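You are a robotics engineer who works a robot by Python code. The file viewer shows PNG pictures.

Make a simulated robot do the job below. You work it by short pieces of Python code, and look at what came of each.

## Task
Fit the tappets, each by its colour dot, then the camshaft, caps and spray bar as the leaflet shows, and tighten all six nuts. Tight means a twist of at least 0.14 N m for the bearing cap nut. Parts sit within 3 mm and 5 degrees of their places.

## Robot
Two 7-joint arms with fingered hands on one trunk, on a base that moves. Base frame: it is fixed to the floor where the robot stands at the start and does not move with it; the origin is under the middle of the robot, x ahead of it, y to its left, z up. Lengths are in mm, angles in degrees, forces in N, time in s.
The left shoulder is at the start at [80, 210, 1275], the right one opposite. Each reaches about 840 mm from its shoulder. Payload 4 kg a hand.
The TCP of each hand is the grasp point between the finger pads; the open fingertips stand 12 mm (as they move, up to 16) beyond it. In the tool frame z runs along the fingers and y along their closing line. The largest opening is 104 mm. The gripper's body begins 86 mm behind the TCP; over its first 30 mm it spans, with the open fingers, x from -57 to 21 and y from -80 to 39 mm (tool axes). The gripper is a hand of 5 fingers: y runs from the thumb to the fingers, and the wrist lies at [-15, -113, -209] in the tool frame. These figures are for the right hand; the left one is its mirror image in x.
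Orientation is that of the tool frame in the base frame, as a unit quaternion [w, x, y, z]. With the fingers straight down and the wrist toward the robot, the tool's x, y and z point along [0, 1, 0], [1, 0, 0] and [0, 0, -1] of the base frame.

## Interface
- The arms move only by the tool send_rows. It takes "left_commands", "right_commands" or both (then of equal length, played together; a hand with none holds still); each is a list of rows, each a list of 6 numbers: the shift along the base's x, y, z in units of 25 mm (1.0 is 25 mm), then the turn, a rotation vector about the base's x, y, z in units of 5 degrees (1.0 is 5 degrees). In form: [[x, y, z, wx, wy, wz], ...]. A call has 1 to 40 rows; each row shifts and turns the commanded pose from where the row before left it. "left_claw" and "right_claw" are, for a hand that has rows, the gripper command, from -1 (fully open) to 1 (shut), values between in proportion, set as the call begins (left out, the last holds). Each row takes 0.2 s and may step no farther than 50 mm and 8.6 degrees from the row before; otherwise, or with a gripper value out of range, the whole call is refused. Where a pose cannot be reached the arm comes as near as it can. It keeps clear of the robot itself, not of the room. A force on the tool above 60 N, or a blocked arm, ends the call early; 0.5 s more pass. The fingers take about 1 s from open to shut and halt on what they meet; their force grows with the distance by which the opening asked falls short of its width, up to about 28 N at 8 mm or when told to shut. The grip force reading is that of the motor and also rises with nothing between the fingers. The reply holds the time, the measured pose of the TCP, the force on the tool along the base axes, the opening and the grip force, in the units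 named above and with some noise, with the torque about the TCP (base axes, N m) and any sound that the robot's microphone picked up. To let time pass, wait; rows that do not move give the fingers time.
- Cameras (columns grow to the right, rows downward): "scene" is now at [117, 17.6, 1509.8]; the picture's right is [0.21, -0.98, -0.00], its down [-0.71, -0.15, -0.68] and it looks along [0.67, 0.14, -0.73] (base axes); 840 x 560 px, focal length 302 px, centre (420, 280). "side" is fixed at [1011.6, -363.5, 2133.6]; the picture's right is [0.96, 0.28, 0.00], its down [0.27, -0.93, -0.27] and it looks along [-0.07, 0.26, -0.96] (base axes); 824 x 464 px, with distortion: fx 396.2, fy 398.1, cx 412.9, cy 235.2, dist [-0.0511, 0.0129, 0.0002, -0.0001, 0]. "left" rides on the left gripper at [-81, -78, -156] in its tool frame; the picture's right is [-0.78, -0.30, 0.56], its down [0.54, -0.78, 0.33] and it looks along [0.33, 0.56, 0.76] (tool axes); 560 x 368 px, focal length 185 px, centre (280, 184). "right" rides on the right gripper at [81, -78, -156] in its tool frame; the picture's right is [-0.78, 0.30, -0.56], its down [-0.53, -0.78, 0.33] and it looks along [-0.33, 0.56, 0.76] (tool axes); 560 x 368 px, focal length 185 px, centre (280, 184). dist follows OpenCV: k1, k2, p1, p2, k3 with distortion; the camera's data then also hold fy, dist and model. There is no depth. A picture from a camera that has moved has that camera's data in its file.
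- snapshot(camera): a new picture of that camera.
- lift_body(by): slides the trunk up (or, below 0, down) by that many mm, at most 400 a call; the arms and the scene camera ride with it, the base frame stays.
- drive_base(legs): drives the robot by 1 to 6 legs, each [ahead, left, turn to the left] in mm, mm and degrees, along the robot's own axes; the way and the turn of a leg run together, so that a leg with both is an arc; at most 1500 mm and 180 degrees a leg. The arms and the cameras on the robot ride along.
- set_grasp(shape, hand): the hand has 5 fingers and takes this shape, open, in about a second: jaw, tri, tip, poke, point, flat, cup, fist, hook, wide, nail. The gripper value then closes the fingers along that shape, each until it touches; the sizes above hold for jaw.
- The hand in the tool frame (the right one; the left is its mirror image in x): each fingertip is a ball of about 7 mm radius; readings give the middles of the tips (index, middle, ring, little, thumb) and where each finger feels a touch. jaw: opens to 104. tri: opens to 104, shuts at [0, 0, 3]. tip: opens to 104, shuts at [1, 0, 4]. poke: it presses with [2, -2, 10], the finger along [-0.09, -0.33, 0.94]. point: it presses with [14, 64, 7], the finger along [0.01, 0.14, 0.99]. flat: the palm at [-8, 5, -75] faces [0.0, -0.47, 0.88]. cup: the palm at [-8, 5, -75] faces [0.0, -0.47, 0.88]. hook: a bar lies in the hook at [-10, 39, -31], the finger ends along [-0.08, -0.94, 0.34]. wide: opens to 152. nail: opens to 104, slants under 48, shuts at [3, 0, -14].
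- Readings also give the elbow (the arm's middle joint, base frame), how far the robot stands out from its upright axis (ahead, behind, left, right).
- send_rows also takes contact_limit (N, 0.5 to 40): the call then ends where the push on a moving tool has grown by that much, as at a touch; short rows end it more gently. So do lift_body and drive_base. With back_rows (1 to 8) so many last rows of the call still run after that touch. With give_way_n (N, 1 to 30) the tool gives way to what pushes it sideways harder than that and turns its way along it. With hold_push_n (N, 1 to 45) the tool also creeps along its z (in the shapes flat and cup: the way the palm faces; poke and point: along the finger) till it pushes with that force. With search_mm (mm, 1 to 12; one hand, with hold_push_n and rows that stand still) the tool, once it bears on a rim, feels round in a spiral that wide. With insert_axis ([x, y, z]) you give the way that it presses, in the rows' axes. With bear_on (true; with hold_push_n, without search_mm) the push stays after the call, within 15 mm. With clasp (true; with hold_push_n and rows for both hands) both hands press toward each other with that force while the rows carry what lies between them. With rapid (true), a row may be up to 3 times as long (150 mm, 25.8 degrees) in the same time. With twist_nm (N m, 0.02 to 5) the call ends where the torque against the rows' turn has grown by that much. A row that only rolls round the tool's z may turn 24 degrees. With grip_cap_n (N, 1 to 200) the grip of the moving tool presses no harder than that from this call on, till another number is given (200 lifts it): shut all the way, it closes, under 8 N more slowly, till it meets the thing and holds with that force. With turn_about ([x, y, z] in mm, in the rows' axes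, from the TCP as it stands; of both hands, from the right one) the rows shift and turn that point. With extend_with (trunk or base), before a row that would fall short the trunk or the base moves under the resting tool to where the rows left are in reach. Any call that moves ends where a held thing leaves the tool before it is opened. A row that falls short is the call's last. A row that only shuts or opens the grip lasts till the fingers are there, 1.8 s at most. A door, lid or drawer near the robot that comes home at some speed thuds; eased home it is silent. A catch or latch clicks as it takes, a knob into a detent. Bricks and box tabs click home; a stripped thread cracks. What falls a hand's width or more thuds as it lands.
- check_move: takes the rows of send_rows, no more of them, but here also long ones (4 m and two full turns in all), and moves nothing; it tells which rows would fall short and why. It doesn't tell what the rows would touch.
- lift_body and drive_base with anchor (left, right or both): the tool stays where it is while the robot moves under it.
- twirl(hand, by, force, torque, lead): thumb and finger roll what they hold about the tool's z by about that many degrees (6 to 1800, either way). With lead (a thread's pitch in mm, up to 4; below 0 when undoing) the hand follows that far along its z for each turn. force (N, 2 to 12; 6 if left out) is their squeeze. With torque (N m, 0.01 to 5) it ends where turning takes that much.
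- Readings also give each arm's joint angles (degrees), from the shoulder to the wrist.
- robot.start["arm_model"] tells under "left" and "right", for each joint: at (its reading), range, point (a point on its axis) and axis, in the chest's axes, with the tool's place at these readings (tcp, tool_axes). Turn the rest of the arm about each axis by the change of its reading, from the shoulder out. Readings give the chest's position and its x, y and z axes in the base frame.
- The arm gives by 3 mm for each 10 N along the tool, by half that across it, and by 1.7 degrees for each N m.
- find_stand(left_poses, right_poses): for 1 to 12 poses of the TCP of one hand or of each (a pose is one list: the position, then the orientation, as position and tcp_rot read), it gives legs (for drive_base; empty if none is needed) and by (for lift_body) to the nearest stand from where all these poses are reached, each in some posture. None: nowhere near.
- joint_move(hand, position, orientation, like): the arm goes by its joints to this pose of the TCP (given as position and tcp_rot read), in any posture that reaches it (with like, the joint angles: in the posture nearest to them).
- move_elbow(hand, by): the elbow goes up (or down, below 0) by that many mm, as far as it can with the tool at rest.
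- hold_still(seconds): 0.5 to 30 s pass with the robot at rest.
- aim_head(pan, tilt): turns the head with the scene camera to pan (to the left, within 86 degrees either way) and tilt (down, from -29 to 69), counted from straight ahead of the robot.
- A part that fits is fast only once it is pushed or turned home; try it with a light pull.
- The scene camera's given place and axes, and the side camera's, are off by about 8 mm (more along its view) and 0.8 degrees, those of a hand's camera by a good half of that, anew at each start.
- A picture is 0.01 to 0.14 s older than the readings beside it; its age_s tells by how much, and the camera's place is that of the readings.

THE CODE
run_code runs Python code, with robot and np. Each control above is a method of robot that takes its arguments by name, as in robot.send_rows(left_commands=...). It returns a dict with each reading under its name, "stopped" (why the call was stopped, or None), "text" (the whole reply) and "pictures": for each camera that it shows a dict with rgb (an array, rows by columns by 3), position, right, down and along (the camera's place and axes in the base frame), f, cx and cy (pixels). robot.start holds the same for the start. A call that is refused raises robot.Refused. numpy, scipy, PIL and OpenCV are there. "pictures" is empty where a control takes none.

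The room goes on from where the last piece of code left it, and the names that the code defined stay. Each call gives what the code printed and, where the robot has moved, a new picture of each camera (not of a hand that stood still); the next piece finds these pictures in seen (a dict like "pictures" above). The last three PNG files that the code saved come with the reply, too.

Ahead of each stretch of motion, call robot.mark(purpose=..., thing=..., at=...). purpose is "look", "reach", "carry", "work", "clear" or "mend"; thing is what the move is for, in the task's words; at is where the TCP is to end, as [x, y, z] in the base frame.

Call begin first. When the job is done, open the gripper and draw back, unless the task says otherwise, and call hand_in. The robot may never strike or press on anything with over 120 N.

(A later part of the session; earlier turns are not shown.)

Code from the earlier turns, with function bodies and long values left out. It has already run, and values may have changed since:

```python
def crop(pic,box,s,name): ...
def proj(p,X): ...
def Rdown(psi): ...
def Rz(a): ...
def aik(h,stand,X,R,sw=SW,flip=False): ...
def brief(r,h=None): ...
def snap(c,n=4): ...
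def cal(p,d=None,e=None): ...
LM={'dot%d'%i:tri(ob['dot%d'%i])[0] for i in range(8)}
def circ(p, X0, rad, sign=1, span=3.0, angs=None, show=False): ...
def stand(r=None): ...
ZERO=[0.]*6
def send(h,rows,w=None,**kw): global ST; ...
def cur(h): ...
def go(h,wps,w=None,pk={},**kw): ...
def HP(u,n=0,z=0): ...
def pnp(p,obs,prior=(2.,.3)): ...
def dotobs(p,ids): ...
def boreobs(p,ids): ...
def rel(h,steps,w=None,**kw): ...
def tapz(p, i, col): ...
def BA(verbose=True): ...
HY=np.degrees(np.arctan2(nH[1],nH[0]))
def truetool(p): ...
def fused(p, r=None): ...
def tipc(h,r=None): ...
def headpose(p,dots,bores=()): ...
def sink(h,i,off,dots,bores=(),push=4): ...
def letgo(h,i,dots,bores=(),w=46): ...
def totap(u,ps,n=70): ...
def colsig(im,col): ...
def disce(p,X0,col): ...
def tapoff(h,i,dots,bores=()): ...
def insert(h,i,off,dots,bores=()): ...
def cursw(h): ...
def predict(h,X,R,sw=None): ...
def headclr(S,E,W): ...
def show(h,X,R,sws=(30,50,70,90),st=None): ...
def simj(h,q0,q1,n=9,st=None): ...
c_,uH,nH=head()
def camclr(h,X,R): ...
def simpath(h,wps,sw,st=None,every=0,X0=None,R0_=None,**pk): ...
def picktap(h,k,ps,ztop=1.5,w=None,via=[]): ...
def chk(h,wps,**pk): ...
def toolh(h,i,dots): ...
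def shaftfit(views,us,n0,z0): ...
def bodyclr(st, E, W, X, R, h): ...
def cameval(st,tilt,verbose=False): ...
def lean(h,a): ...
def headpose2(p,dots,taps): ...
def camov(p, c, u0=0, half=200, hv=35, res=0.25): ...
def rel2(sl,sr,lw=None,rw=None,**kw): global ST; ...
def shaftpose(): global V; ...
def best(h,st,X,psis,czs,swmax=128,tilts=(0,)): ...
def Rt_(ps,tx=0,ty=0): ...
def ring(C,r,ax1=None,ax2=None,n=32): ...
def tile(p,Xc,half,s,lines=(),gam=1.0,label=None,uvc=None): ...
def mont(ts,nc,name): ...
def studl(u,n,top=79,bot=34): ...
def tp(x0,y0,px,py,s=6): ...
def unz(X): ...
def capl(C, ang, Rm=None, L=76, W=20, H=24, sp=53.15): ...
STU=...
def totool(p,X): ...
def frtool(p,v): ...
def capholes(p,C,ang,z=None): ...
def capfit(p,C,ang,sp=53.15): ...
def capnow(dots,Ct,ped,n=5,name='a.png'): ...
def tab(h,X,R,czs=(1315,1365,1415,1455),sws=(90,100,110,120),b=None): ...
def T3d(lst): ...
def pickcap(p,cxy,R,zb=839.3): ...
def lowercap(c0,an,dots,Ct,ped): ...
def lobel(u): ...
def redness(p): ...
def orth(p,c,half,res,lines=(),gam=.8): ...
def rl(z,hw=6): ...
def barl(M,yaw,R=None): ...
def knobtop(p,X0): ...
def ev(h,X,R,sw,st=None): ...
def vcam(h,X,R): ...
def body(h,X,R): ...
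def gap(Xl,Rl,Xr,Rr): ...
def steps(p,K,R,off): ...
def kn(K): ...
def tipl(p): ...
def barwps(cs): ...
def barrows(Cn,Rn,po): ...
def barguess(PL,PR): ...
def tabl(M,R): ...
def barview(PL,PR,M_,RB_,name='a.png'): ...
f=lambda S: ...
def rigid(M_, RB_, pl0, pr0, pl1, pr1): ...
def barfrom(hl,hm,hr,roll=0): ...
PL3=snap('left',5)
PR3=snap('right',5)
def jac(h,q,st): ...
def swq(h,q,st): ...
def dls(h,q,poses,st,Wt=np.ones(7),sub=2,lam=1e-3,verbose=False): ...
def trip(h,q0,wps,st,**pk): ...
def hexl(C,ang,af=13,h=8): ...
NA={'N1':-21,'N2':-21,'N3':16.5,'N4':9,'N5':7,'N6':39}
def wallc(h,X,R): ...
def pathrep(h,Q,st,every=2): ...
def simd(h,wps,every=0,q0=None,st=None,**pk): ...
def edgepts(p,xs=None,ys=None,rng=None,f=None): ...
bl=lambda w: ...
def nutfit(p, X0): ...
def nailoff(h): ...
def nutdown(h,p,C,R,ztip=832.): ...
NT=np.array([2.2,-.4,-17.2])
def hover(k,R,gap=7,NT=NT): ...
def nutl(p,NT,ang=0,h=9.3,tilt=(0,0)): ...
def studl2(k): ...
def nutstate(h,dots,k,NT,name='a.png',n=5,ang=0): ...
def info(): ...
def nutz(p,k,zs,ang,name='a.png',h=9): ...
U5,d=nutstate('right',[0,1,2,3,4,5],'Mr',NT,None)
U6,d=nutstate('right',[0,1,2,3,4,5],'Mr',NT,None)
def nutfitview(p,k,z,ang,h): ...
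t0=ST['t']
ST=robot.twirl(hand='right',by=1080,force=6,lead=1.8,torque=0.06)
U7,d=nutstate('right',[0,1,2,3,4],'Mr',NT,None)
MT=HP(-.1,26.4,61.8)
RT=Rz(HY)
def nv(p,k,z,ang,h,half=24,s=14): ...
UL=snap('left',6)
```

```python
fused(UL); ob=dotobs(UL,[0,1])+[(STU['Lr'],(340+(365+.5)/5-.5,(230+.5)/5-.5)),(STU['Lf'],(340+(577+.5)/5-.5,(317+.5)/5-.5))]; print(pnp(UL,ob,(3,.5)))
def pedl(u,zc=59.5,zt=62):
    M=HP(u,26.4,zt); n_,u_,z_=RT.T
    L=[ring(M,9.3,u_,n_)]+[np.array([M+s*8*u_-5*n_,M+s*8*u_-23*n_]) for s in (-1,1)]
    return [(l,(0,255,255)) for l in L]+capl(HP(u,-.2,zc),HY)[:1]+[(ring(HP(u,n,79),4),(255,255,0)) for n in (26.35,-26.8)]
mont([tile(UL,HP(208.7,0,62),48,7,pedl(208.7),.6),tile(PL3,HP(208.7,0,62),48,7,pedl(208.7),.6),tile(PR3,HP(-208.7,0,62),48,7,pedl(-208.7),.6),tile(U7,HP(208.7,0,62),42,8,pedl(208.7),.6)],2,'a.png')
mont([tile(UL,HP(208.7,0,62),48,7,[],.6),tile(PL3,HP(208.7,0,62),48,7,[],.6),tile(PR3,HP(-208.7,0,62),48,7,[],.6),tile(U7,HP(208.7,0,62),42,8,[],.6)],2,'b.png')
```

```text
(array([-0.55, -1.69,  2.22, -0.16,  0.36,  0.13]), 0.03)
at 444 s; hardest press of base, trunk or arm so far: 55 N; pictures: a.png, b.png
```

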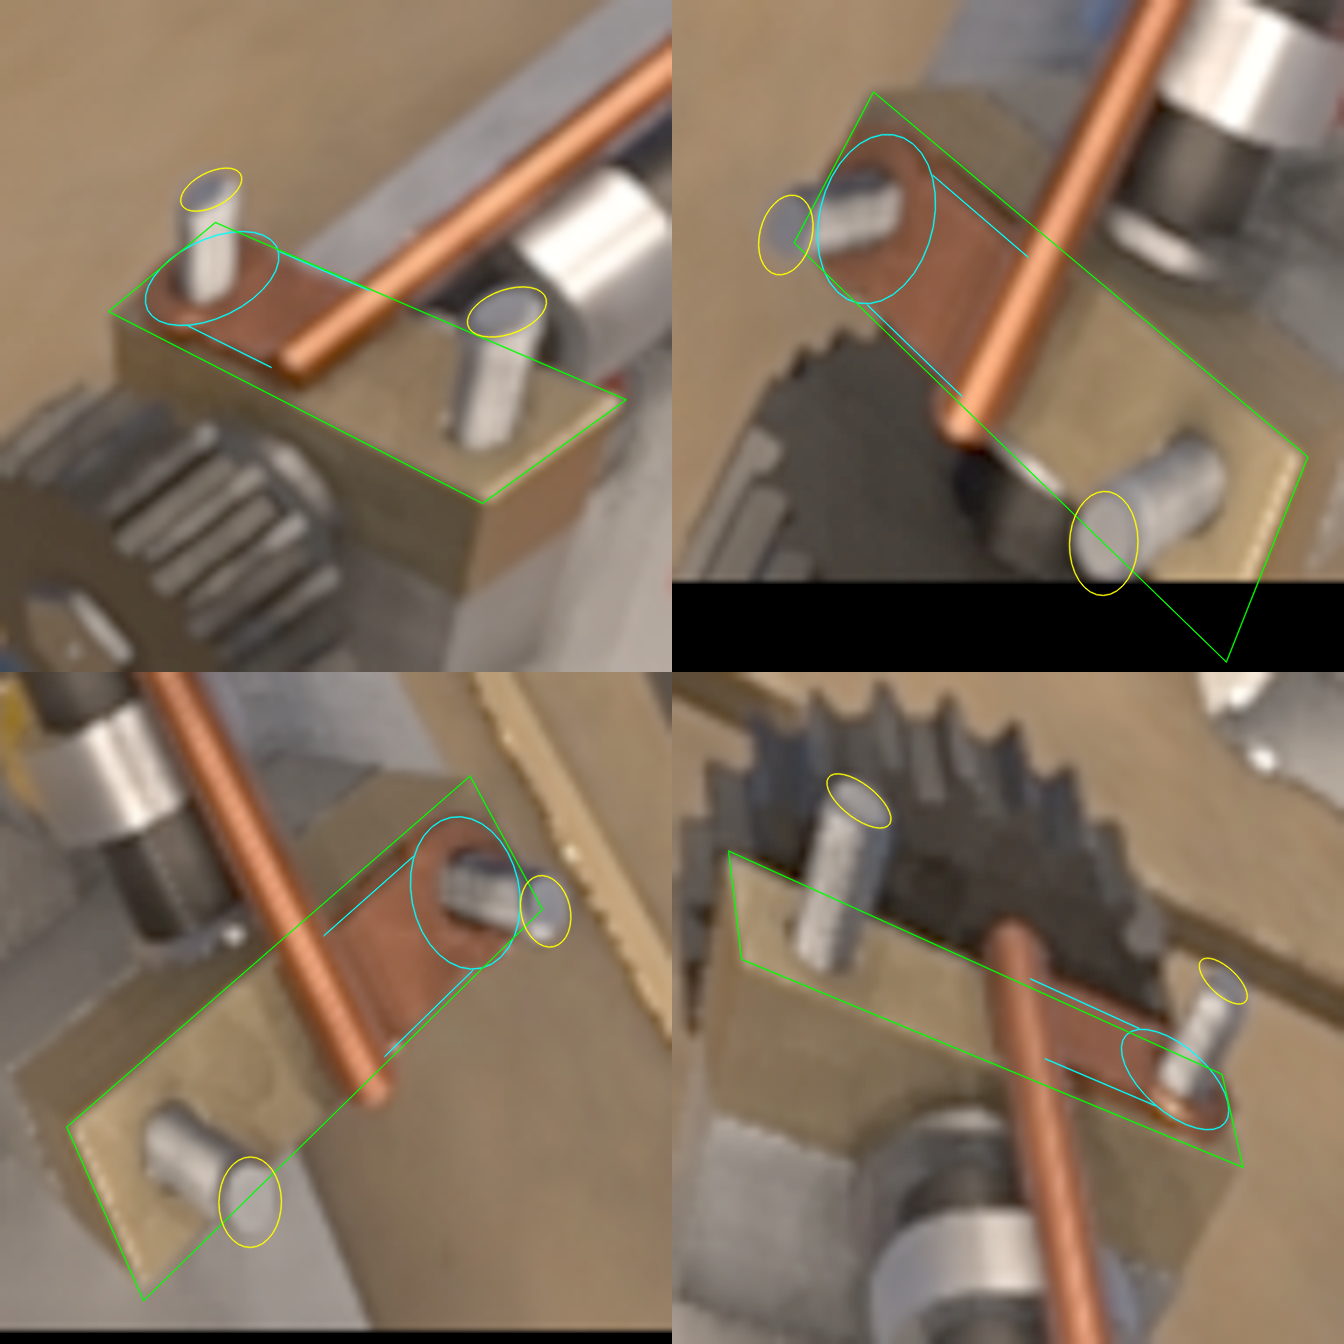

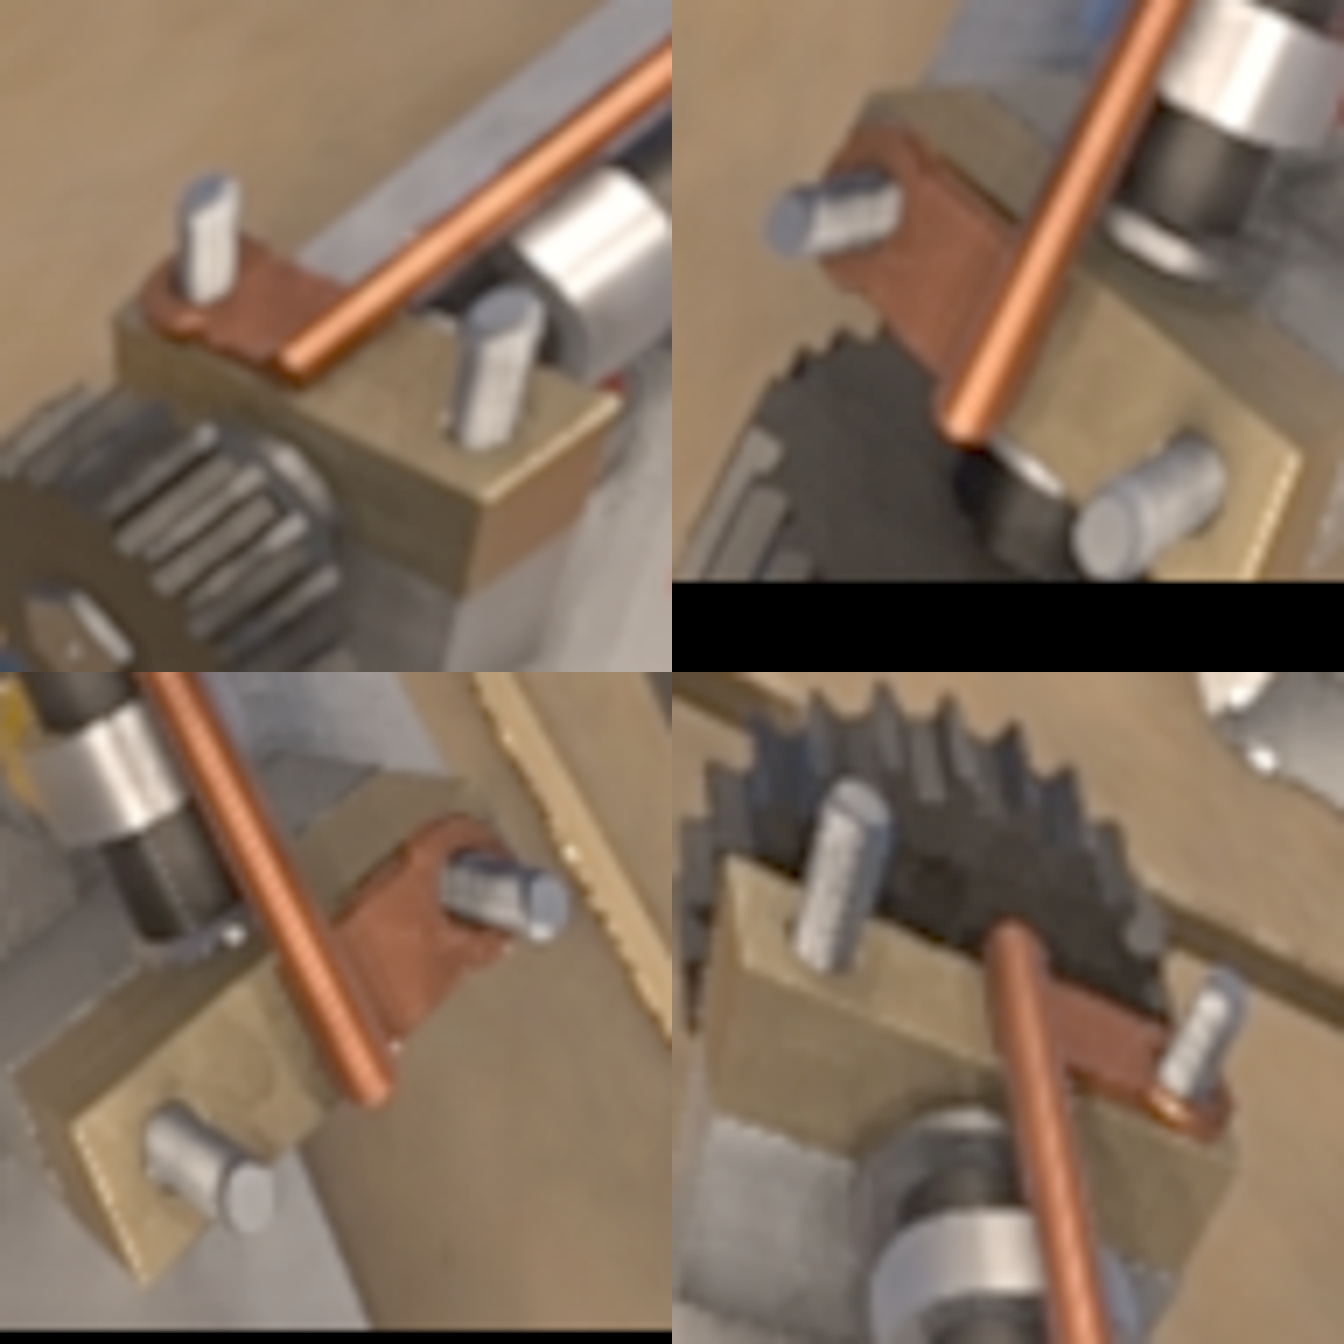

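```python
d=.6*uH-.3*nH
rel('right',[[d[0],d[1],0]],w=19)
t0=ST['t']; ST=robot.twirl(hand='right',by=1200,force=6,lead=1.25,torque=0.2); brief(ST,'right'); print(ST['t']-t0,[ST['right_fingertips'][i] for i in (0,4)],ST.get('right_touch'),info())
U8,d=nutstate('right',[0,1,2,3,4],'Mr',NT,None)
MT=HP(.5,26.4,62.3)
mont([tile(U7,STU['Mr']-[0,0,10],24,14,[],.6),tile(U8,STU['Mr']-[0,0,10],24,14,[],.6),nv(U8,'Mr',-5,2,8.5),nv(U8,'Mr',-8,2,8.5)],2,'a.png')
```

```text
right [789.1, 212.3, 966.7] psi 84.2 z [0.0, 0.004, -1.0] F [-0.2, -0.8, -0.4] w 30.6 gf 0.1 q [10, 79, -114, 107, 39, -46, 57] elbow [968, -131, 1265]
t 496.6 stopped it turns too hard, or the strokes slip, at about 0.16 N m base [523.1, -3.2, 21.5] cz 1313.9
51.700000000000045 [[2.3, 23.2, -13.9], [1.8, -22.8, -15.5]] None ['fingers rolled: 90.0', 'strokes: 2', 'stopped: it turns too hard, or the strokes slip, at about 0.16 N m']
0.03 nut top over the stud top (u,n,z) [ 1.14  0.34 -1.38] tilt [-0.2 -0. ]
at 497 s; hardest press of base, trunk or arm so far: 55 N; pictures: scene, right, side, a.png
```

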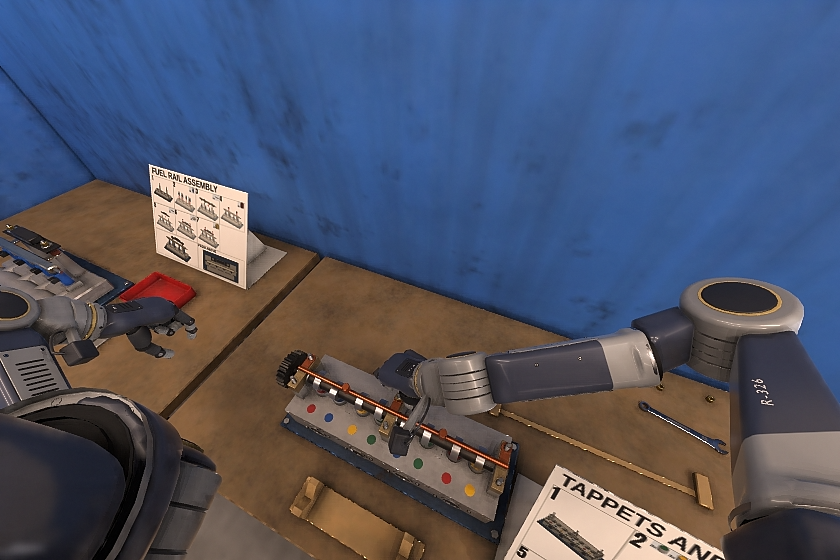

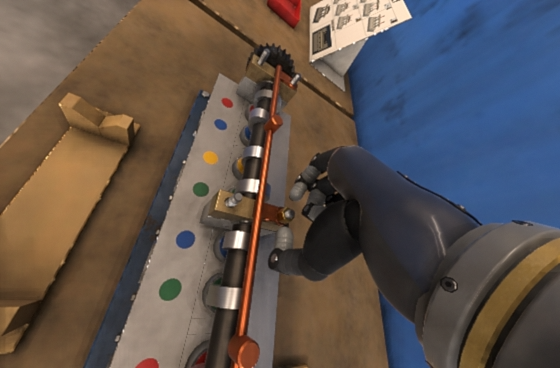

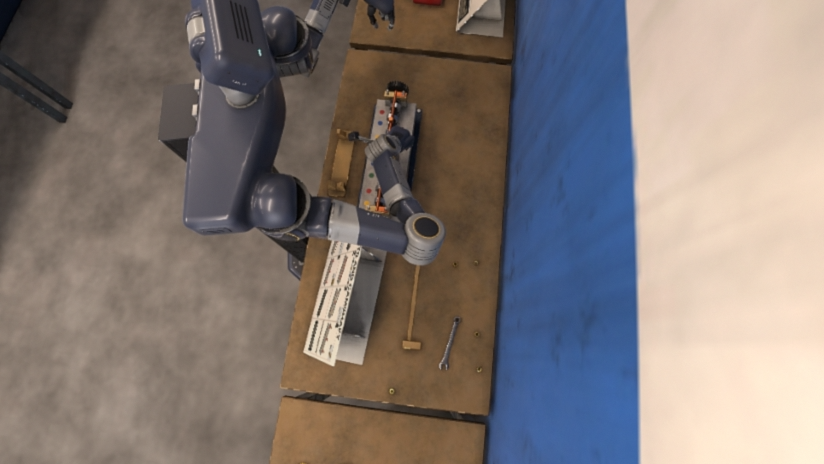

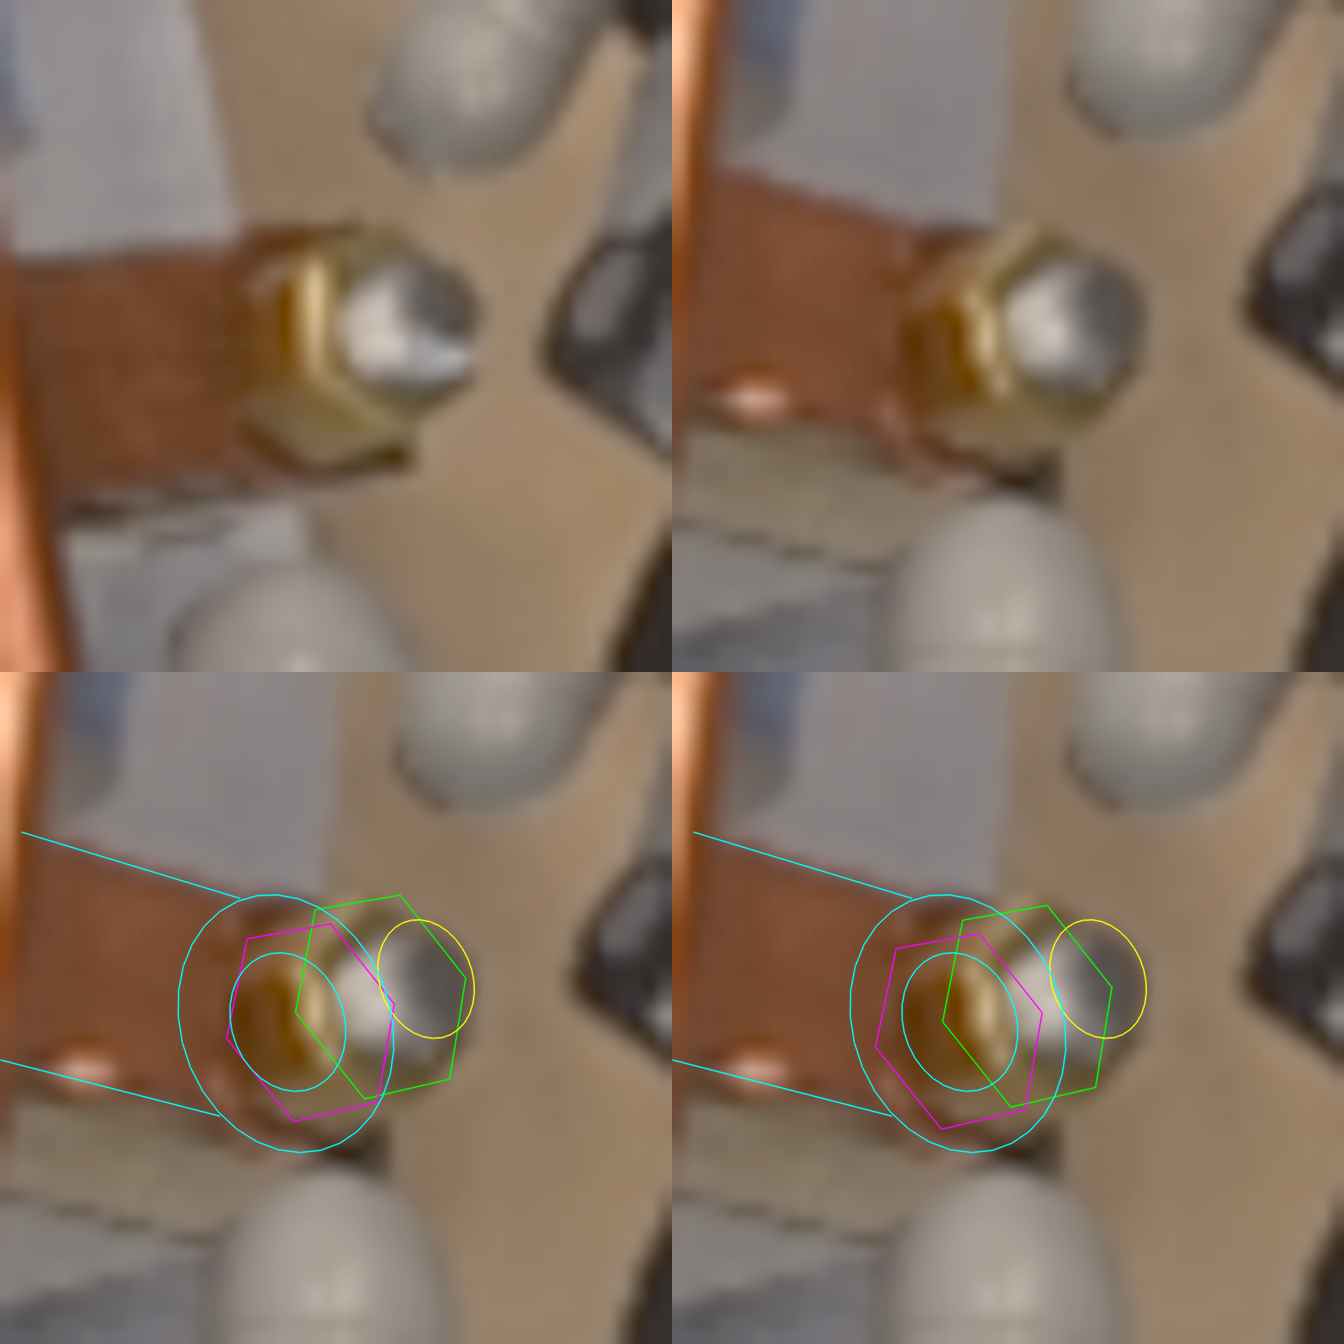

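```python
def nutang(p,k,z,angs,name='a.png',extra=()):
    C=STU[k]+[0,0,z]
    ts=[orth(p,C,14,0.0625,L,.6)[:448,:448] for L in [[]]+[hexl(C,a,13,9) for a in angs]]
    if name: mont(list(extra)+ts,3,name)
    return ts
nutang(U8,'Mr',-5.3,(-30,-20),extra=nutang(U7,'Mr',-5.3,(0,8),None))
```

```text
at 497 s; hardest press of base, trunk or arm so far: 55 N; pictures: a.png
```

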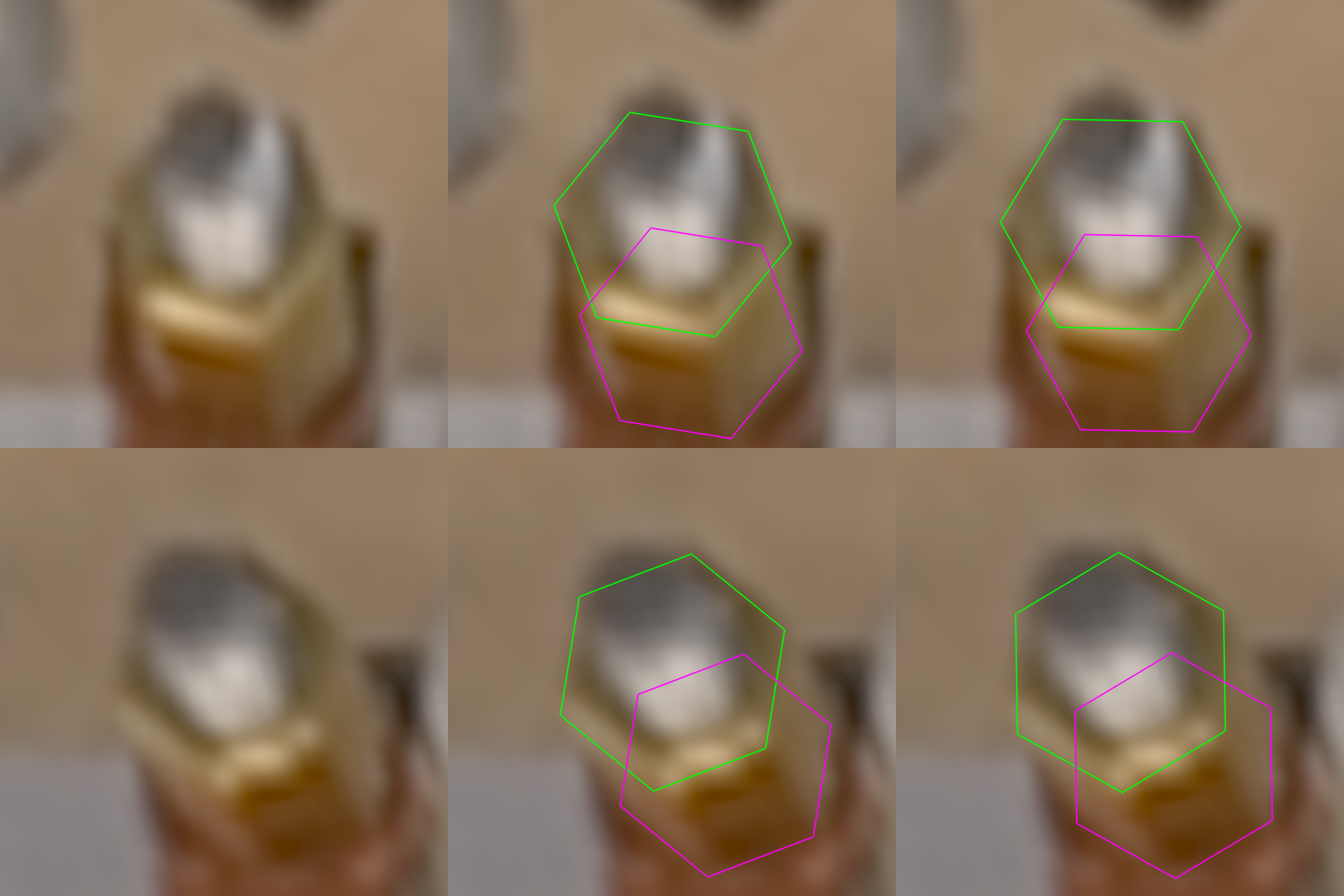

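```python
def tq(h,n=12):
    T=[];F=[]
    for i in range(n):
        r=robot.snapshot(camera='side'); T.append(r[h+'_wrist_torque']); F.append(r[h+'_force'])
    return np.mean(T,0),np.mean(F,0),np.std(T,0)[2]/np.sqrt(n)
try: print(tq('right'))
except Exception as e: print('no torque in snapshots',e, robot.snapshot(camera='side').keys())
C=frtool(U8,[2.4,-.3,-17.2]); d=STU['Mr']+[0,0,-7.0]-C; print(d)
rel('right',[[d[0],d[1],d[2]*.5,0,0,3],[0,0,d[2]*.5]],w=22); brief(ST,'right'); print(ST.get('right_touch'))
send('right',[ZERO],w=0,grip_cap_n=22); brief(ST,'right'); print([ST['right_fingertips'][i] for i in (0,4)],ST.get('right_touch'),ST['right_wrist_torque'])
U9,d=nutstate('right',[0,1,2,3,4],'Mr',NT)
```

```text
no torque in snapshots 'right_wrist_torque' dict_keys(['stopped', 'text', 'taken', 'pictures'])
[ 0.03257986 -1.301904   -5.61873331]
right [788.7, 212.3, 959.8] psi 86.9 z [-0.002, 0.004, -1.0] F [-1.0, 0.1, -0.5] w 24.4 gf 1.2 q [10, 80, -115, 106, 40, -42, 55] elbow [967, -130, 1268]
t 497.4 stopped None base [523.1, -3.2, 21.5] cz 1314.2
None
right [790.5, 210.4, 960.8] psi 86.8 z [-0.004, 0.004, -1.0] F [1.1, 2.5, -0.6] w 13.0 gf 21.6 q [10, 80, -115, 106, 40, -42, 55] elbow [968, -132, 1266]
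t 498.7 stopped None base [523.1, -3.2, 21.5] cz 1314.2
[[3.5, 13.3, -13.9], [3.2, -11.8, -15.3]] [[1.4, 8.1, -9.6], None, None, None, [-0.2, -4.6, -9.4]] [0.04, 0.01, 0.0]
0.03 nut top over the stud top (u,n,z) [-0.93  0.98 -6.37] tilt [-0.2  0.1]
at 499 s; hardest press of base, trunk or arm so far: 55 N; pictures: scene, right, side, a.png
```

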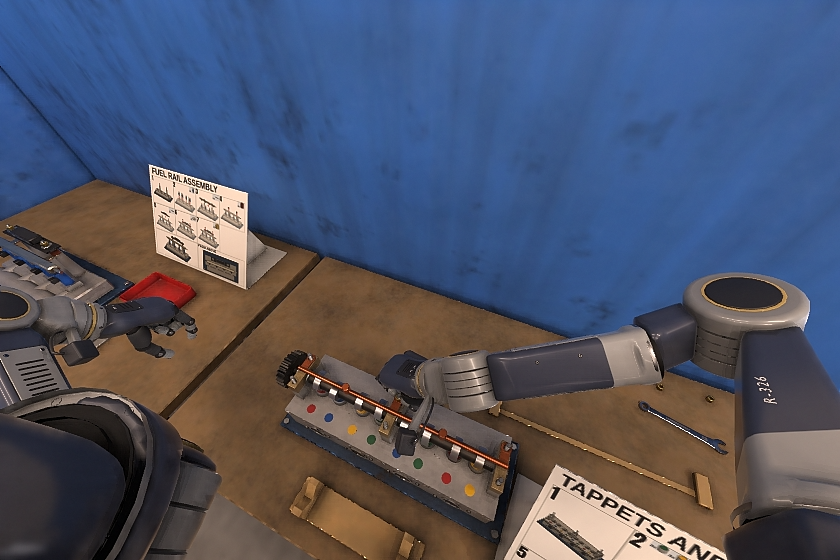

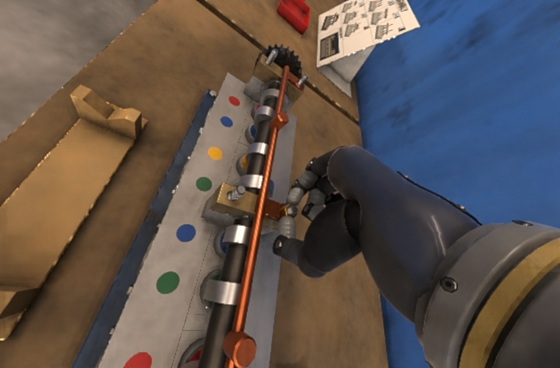

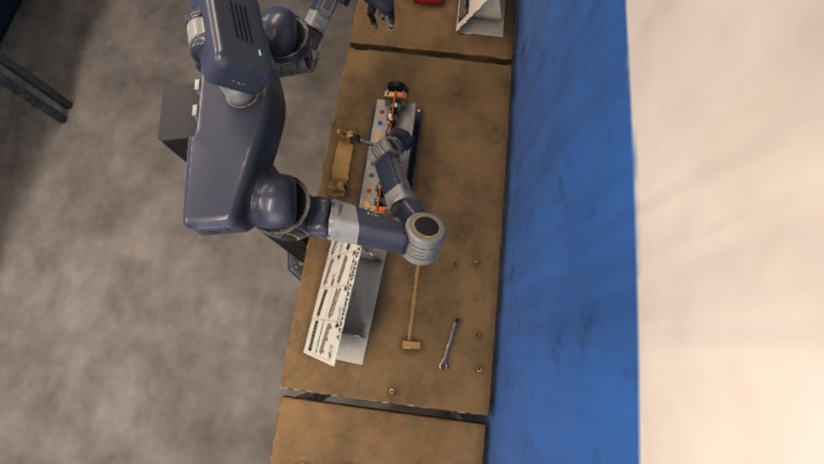

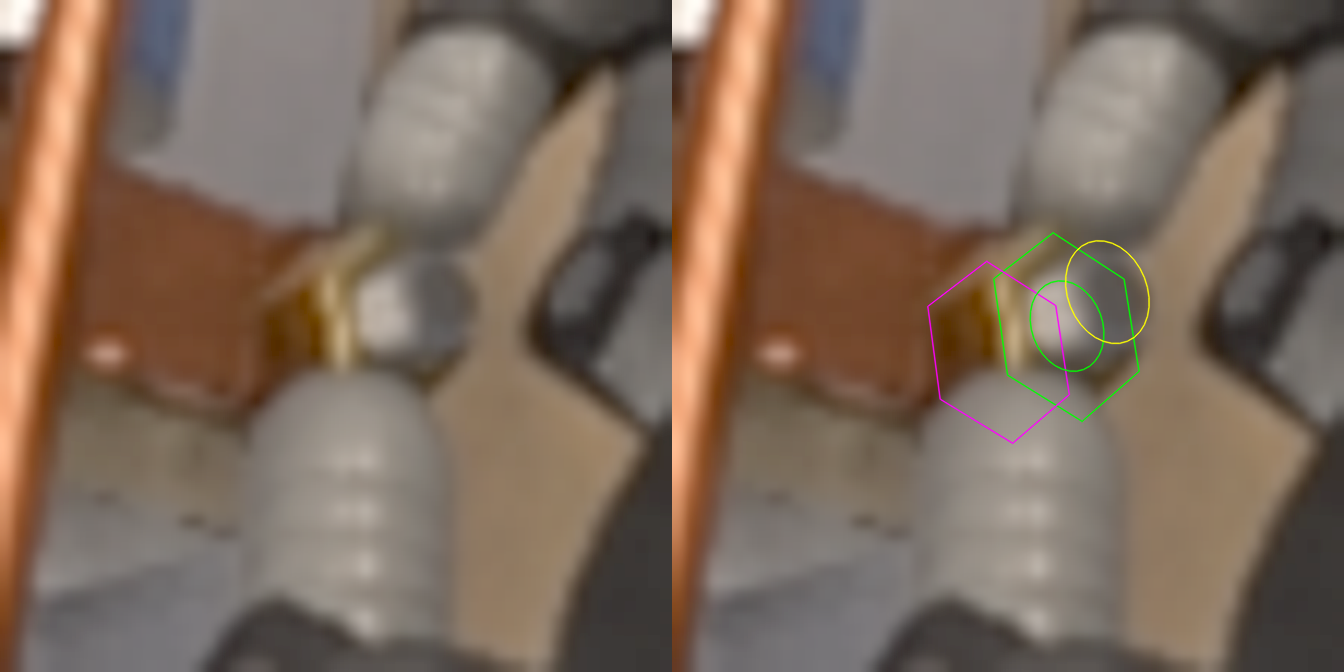

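```python
def tzs(h,ab):
    T=np.array(ST[h+'_wrist_torque']); F=np.array(ST[h+'_force']); return round(T[2]-np.cross(np.array(ab)/1000,F)[2],3)
ab=STU['Mr']-truetool(U9)[0]; ab[2]=0; print(ab)
rel('right',[[0,0,0,0,0,-3]]*12,twist_nm=0.2,turn_about=[float(v) for v in ab]); brief(ST,'right'); print([ST['right_fingertips'][i] for i in (0,4)],ST.get('right_touch'),ST['right_wrist_torque'],tzs('right',ab),info())
U10,d=nutstate('right',[0,1,2,3,4],'Mr',NT,'b.png'); nutang(U10,'Mr',-5.3,(-30,-40));
```

```text
[-3.26495323  0.4535235   0.        ]
right [790.4, 209.0, 961.2] psi 50.8 z [-0.001, 0.004, -1.0] F [3.8, -3.6, 6.2] w 9.9 gf 22.0 q [2, 67, -107, 108, 25, -78, 88] elbow [941, -100, 1206]
t 502.4 stopped None base [523.2, -3.3, 21.5] cz 1314.4
[[6.0, 12.5, -13.7], [1.2, -10.0, -15.9]] [[6.0, 7.5, -7.1], None, None, None, [3.8, -6.7, -8.2]] [0.06, 0.07, 0.06] 0.05 ["right joints allow a turn about the tool's z of: [100.0, -50.0]"]
0.02 nut top over the stud top (u,n,z) [-1.1   1.66 -5.67] tilt [-0. -0.]
at 502 s; hardest press of base, trunk or arm so far: 55 N; pictures: scene, right, side, b.png, a.png
```

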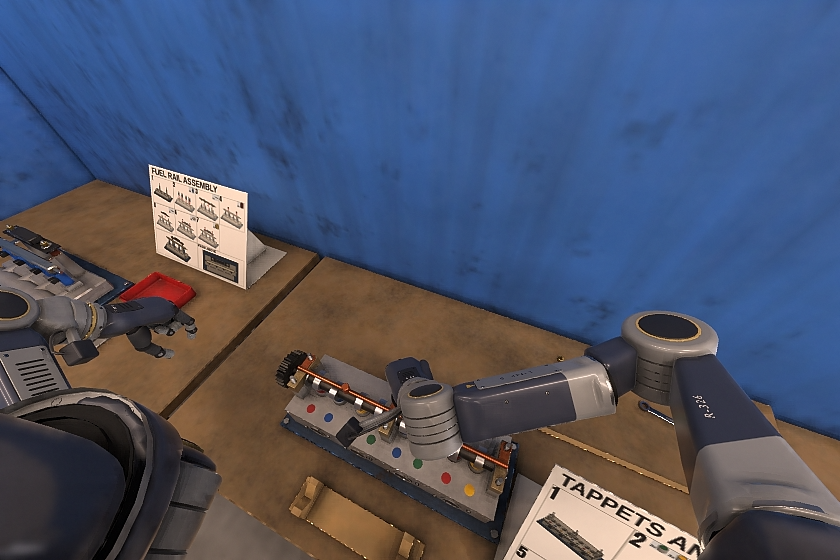

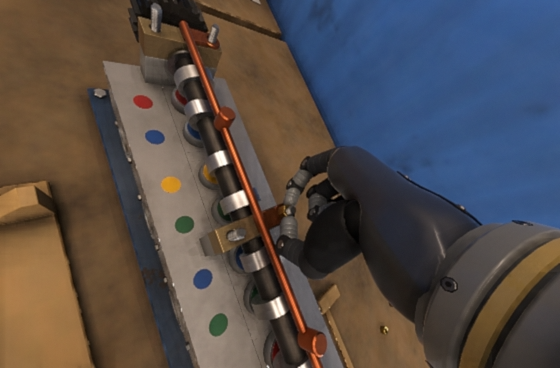

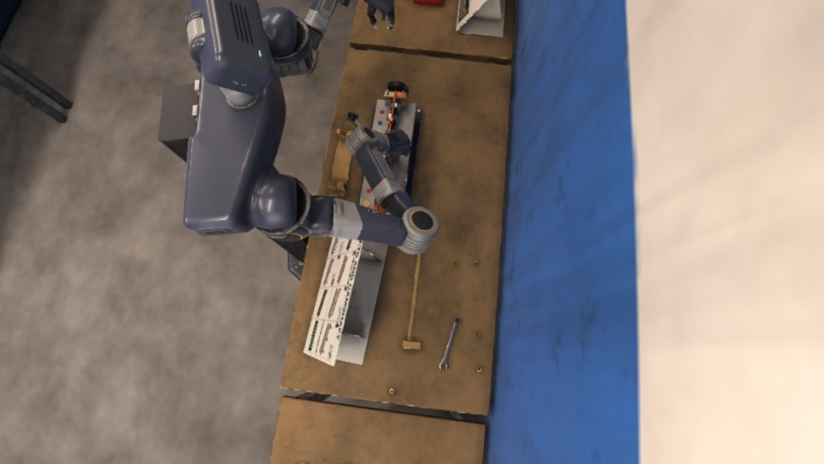

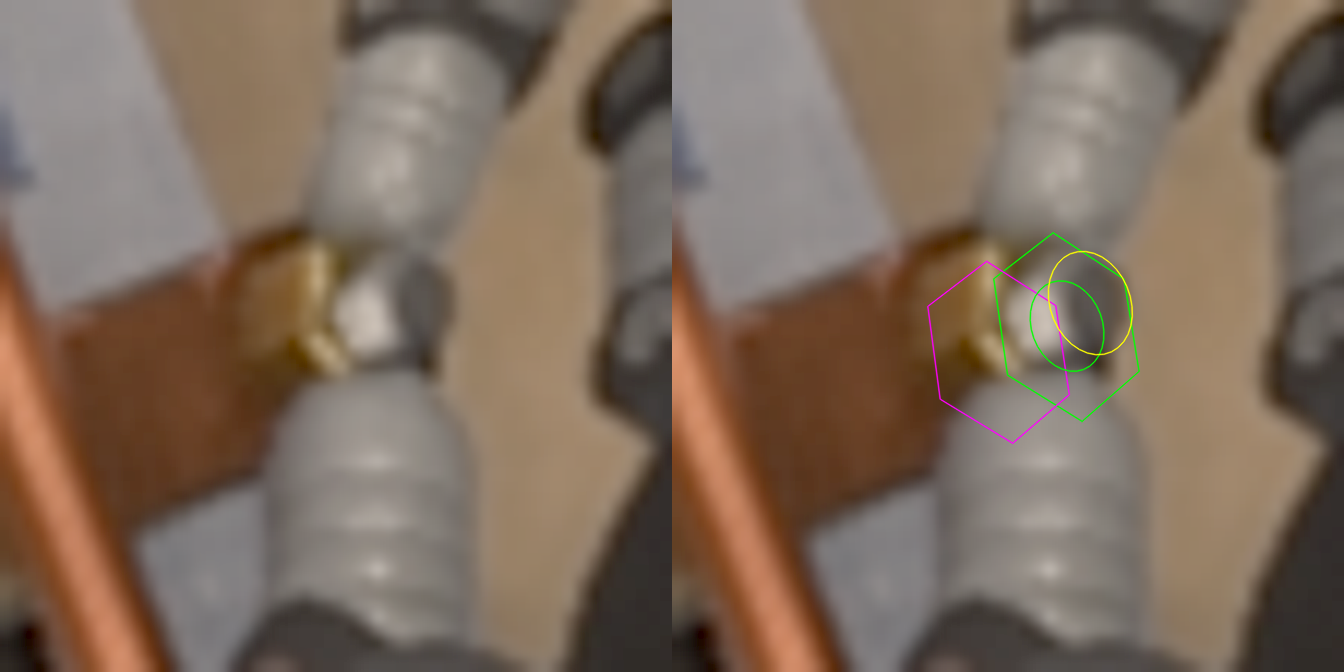

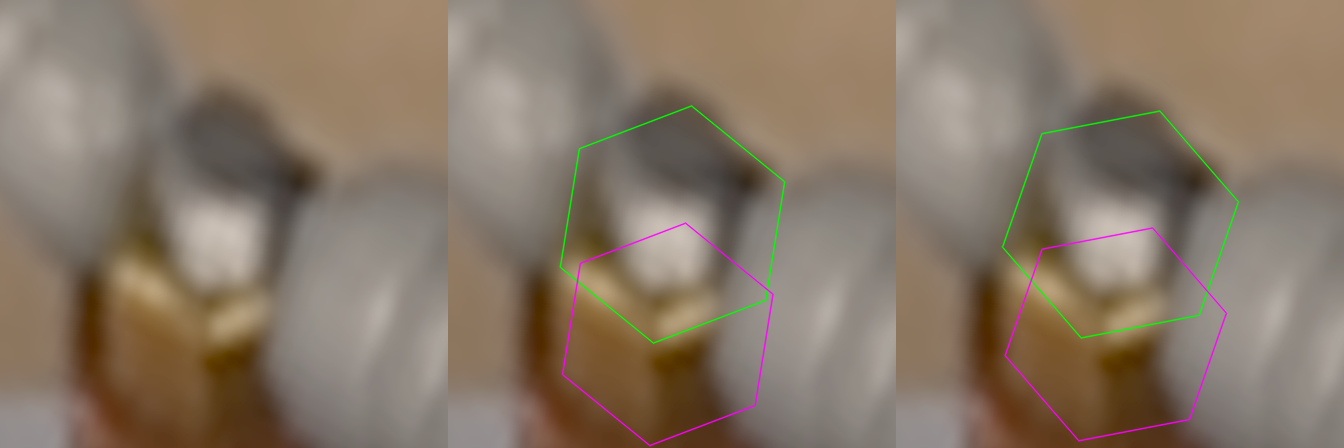

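```python
print(cursw('right'))
X,R=cur('right'); robot.mark(purpose='clear',thing='bearing cap nut',at=[float(v) for v in X+[0,0,40]])
send('right',[ZERO],w=23); rel('right',[[0,0,8],[0,0,18],[0,0,14]]); brief(ST,'right')
def elbow_to(h,sw):
    global ST
    X,R=cur(h); E=aik(h,stand(),X,R,[cursw(h),sw])[2]; ST=robot.move_elbow(hand=h,by=float(round(E[1,2]-E[0,2]))); print('swivel',round(cursw(h)))
if cursw('right')<92: elbow_to('right',101)
NA['N4']=9; RN=Rdown(-48); Xh=LM['N4']+[0,0,26]
wps=[([990,70,1005],Rdown(-5),110),([1165,-205,930],Rdown(-46),60),(Xh+[0,0,30],RN,20),(Xh,RN)]
m,Q=simd('right',wps,2); print(ev('right',[*LM['N4'][:2],813],RN,95))
```

```text
80.52643036418601
right [787.3, 208.9, 1000.3] psi 51.0 z [-0.001, 0.003, -1.0] F [0.2, 1.0, -0.1] w 24.0 gf 0.0 q [2, 71, -102, 112, 31, -83, 87] elbow [949, -95, 1221]
t 505.6 stopped None base [523.1, -3.2, 21.5] cz 1313.5
swivel 99
0 [ 793  206 1000] tilt 0 sw 99 [  -2   85 -112  112   38  -75  100] [124 152  35  75 181 162 330  18]
2 [ 838  175 1001] tilt 0 sw 99 [   5   85 -112  114   39  -79  106] [116 129  33  79 184 154 290  65]
4 [ 893  136 1003] tilt 0 sw 99 [  13   86 -112  113   41  -83  111] [111 111  32  83 179 156 242 132]
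6 [ 949   97 1004] tilt 0 sw 99 [  21   86 -111  111   43  -86  115] [114 110  29  86 176 171 196 161]
8 [1007   39  995] tilt 0 sw 101 [  30   86 -113  107   45  -85  118] [117 115  30  85 173 213 154 191]
10 [1055  -31  977] tilt 0 sw 103 [  40   86 -115  103   44  -81  118] [124 126  32  81 175 223 123 238]
12 [1100 -103  958] tilt 0 sw 105 [  48   85 -118   96   44  -76  117] [151 157  29  76 199 256  95 301]
14 [1145 -174  938] tilt 0 sw 107 [  53   83 -118   85   46  -71  114] [150 200  29  71 243 314  66 372]
16 [1186 -242  904] tilt 0 sw 109 [  55   79 -120   69   47  -63  108] [133 236  27  63 290 370  25 443]
18 [1200 -268  864] tilt 0 sw 110 [  53   74 -121   59   47  -57  105] [113 249  26  57 299 386  14 474]
19 [1200 -268  856] tilt 0 sw 110 [  53   73 -122   58   46  -56  105] [109 249  25  56 297 385  14 475]
rows 20 min arm,hand,margin,|q6|,head,cam,wall,stud [109 108  25  56 172 154  14  18]
(52, 256, 37, 277, 384, [53, 62, -110, 49, 34, -56, 100])
at 507 s; hardest press of base, trunk or arm so far: 55 N; pictures: scene, right, side
```

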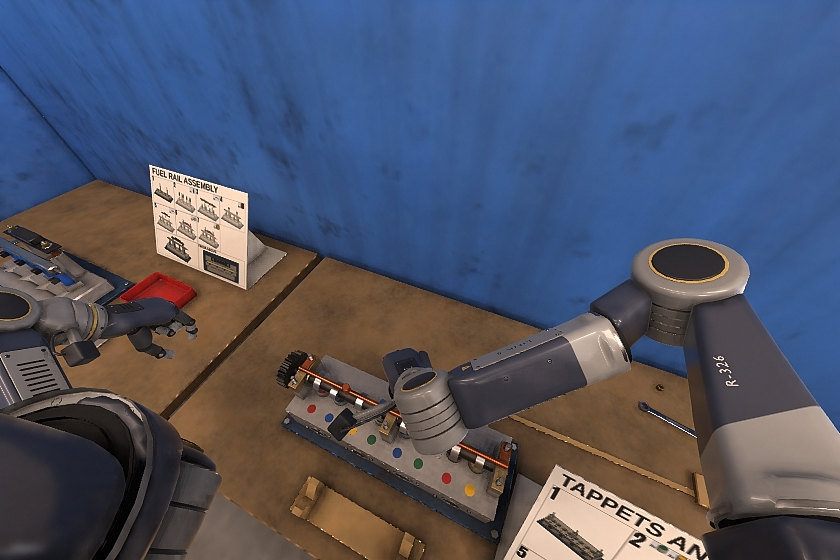

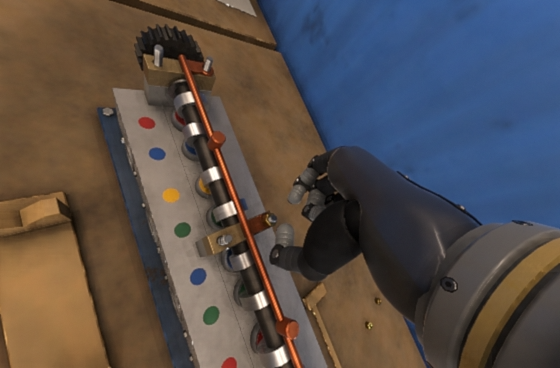

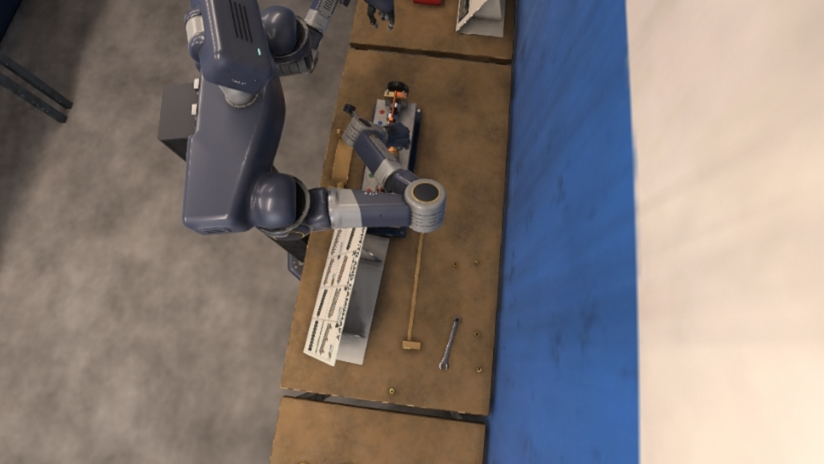

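```python
def hexfit(p,C,z=830.2):
    # centre from the bore, direction of the flats from the outline of the top face
    o=circ(p,[C[0],C[1],z],3.7,1,1.6); return o[2]
def nuthover(h,n,wps,name='a.png'):
    robot.mark(purpose='reach',thing='bearing cap nut',at=[float(LM[n][0]),float(LM[n][1]),813.])
    go(h,wps,w=23); print('sw',round(cursw(h)),[l for l in info() if 'lean' in l])
    p=fused(snap(h,6)); C=hexfit(p,LM[n]); print(np.round(C,1),np.round(C-LM[n],1))
    mont([orth(p,C,21,0.0625,L,.6)[:672,:672] for L in ([],hexl(C,NA[n],13,9.5))],2,name)
    return p,C
KN,Cn=nuthover('right','N4',wps)
```

```text
right [1200.4, -268.5, 858.3] psi -48.1 z [-0.002, -0.005, -1.0] F [-0.6, -0.3, 0.2] w 24.0 gf 0.0 q [53, 74, -122, 59, 47, -57, 105] elbow [914, -337, 1242]
t 511.3 stopped None base [523.1, -3.2, 21.5] cz 1312.4
sw 111 []
[1200.5 -267.4  830.2] [0.9 0.3 0.2]
at 511 s; hardest press of base, trunk or arm so far: 55 N; pictures: scene, right, side, a.png
```

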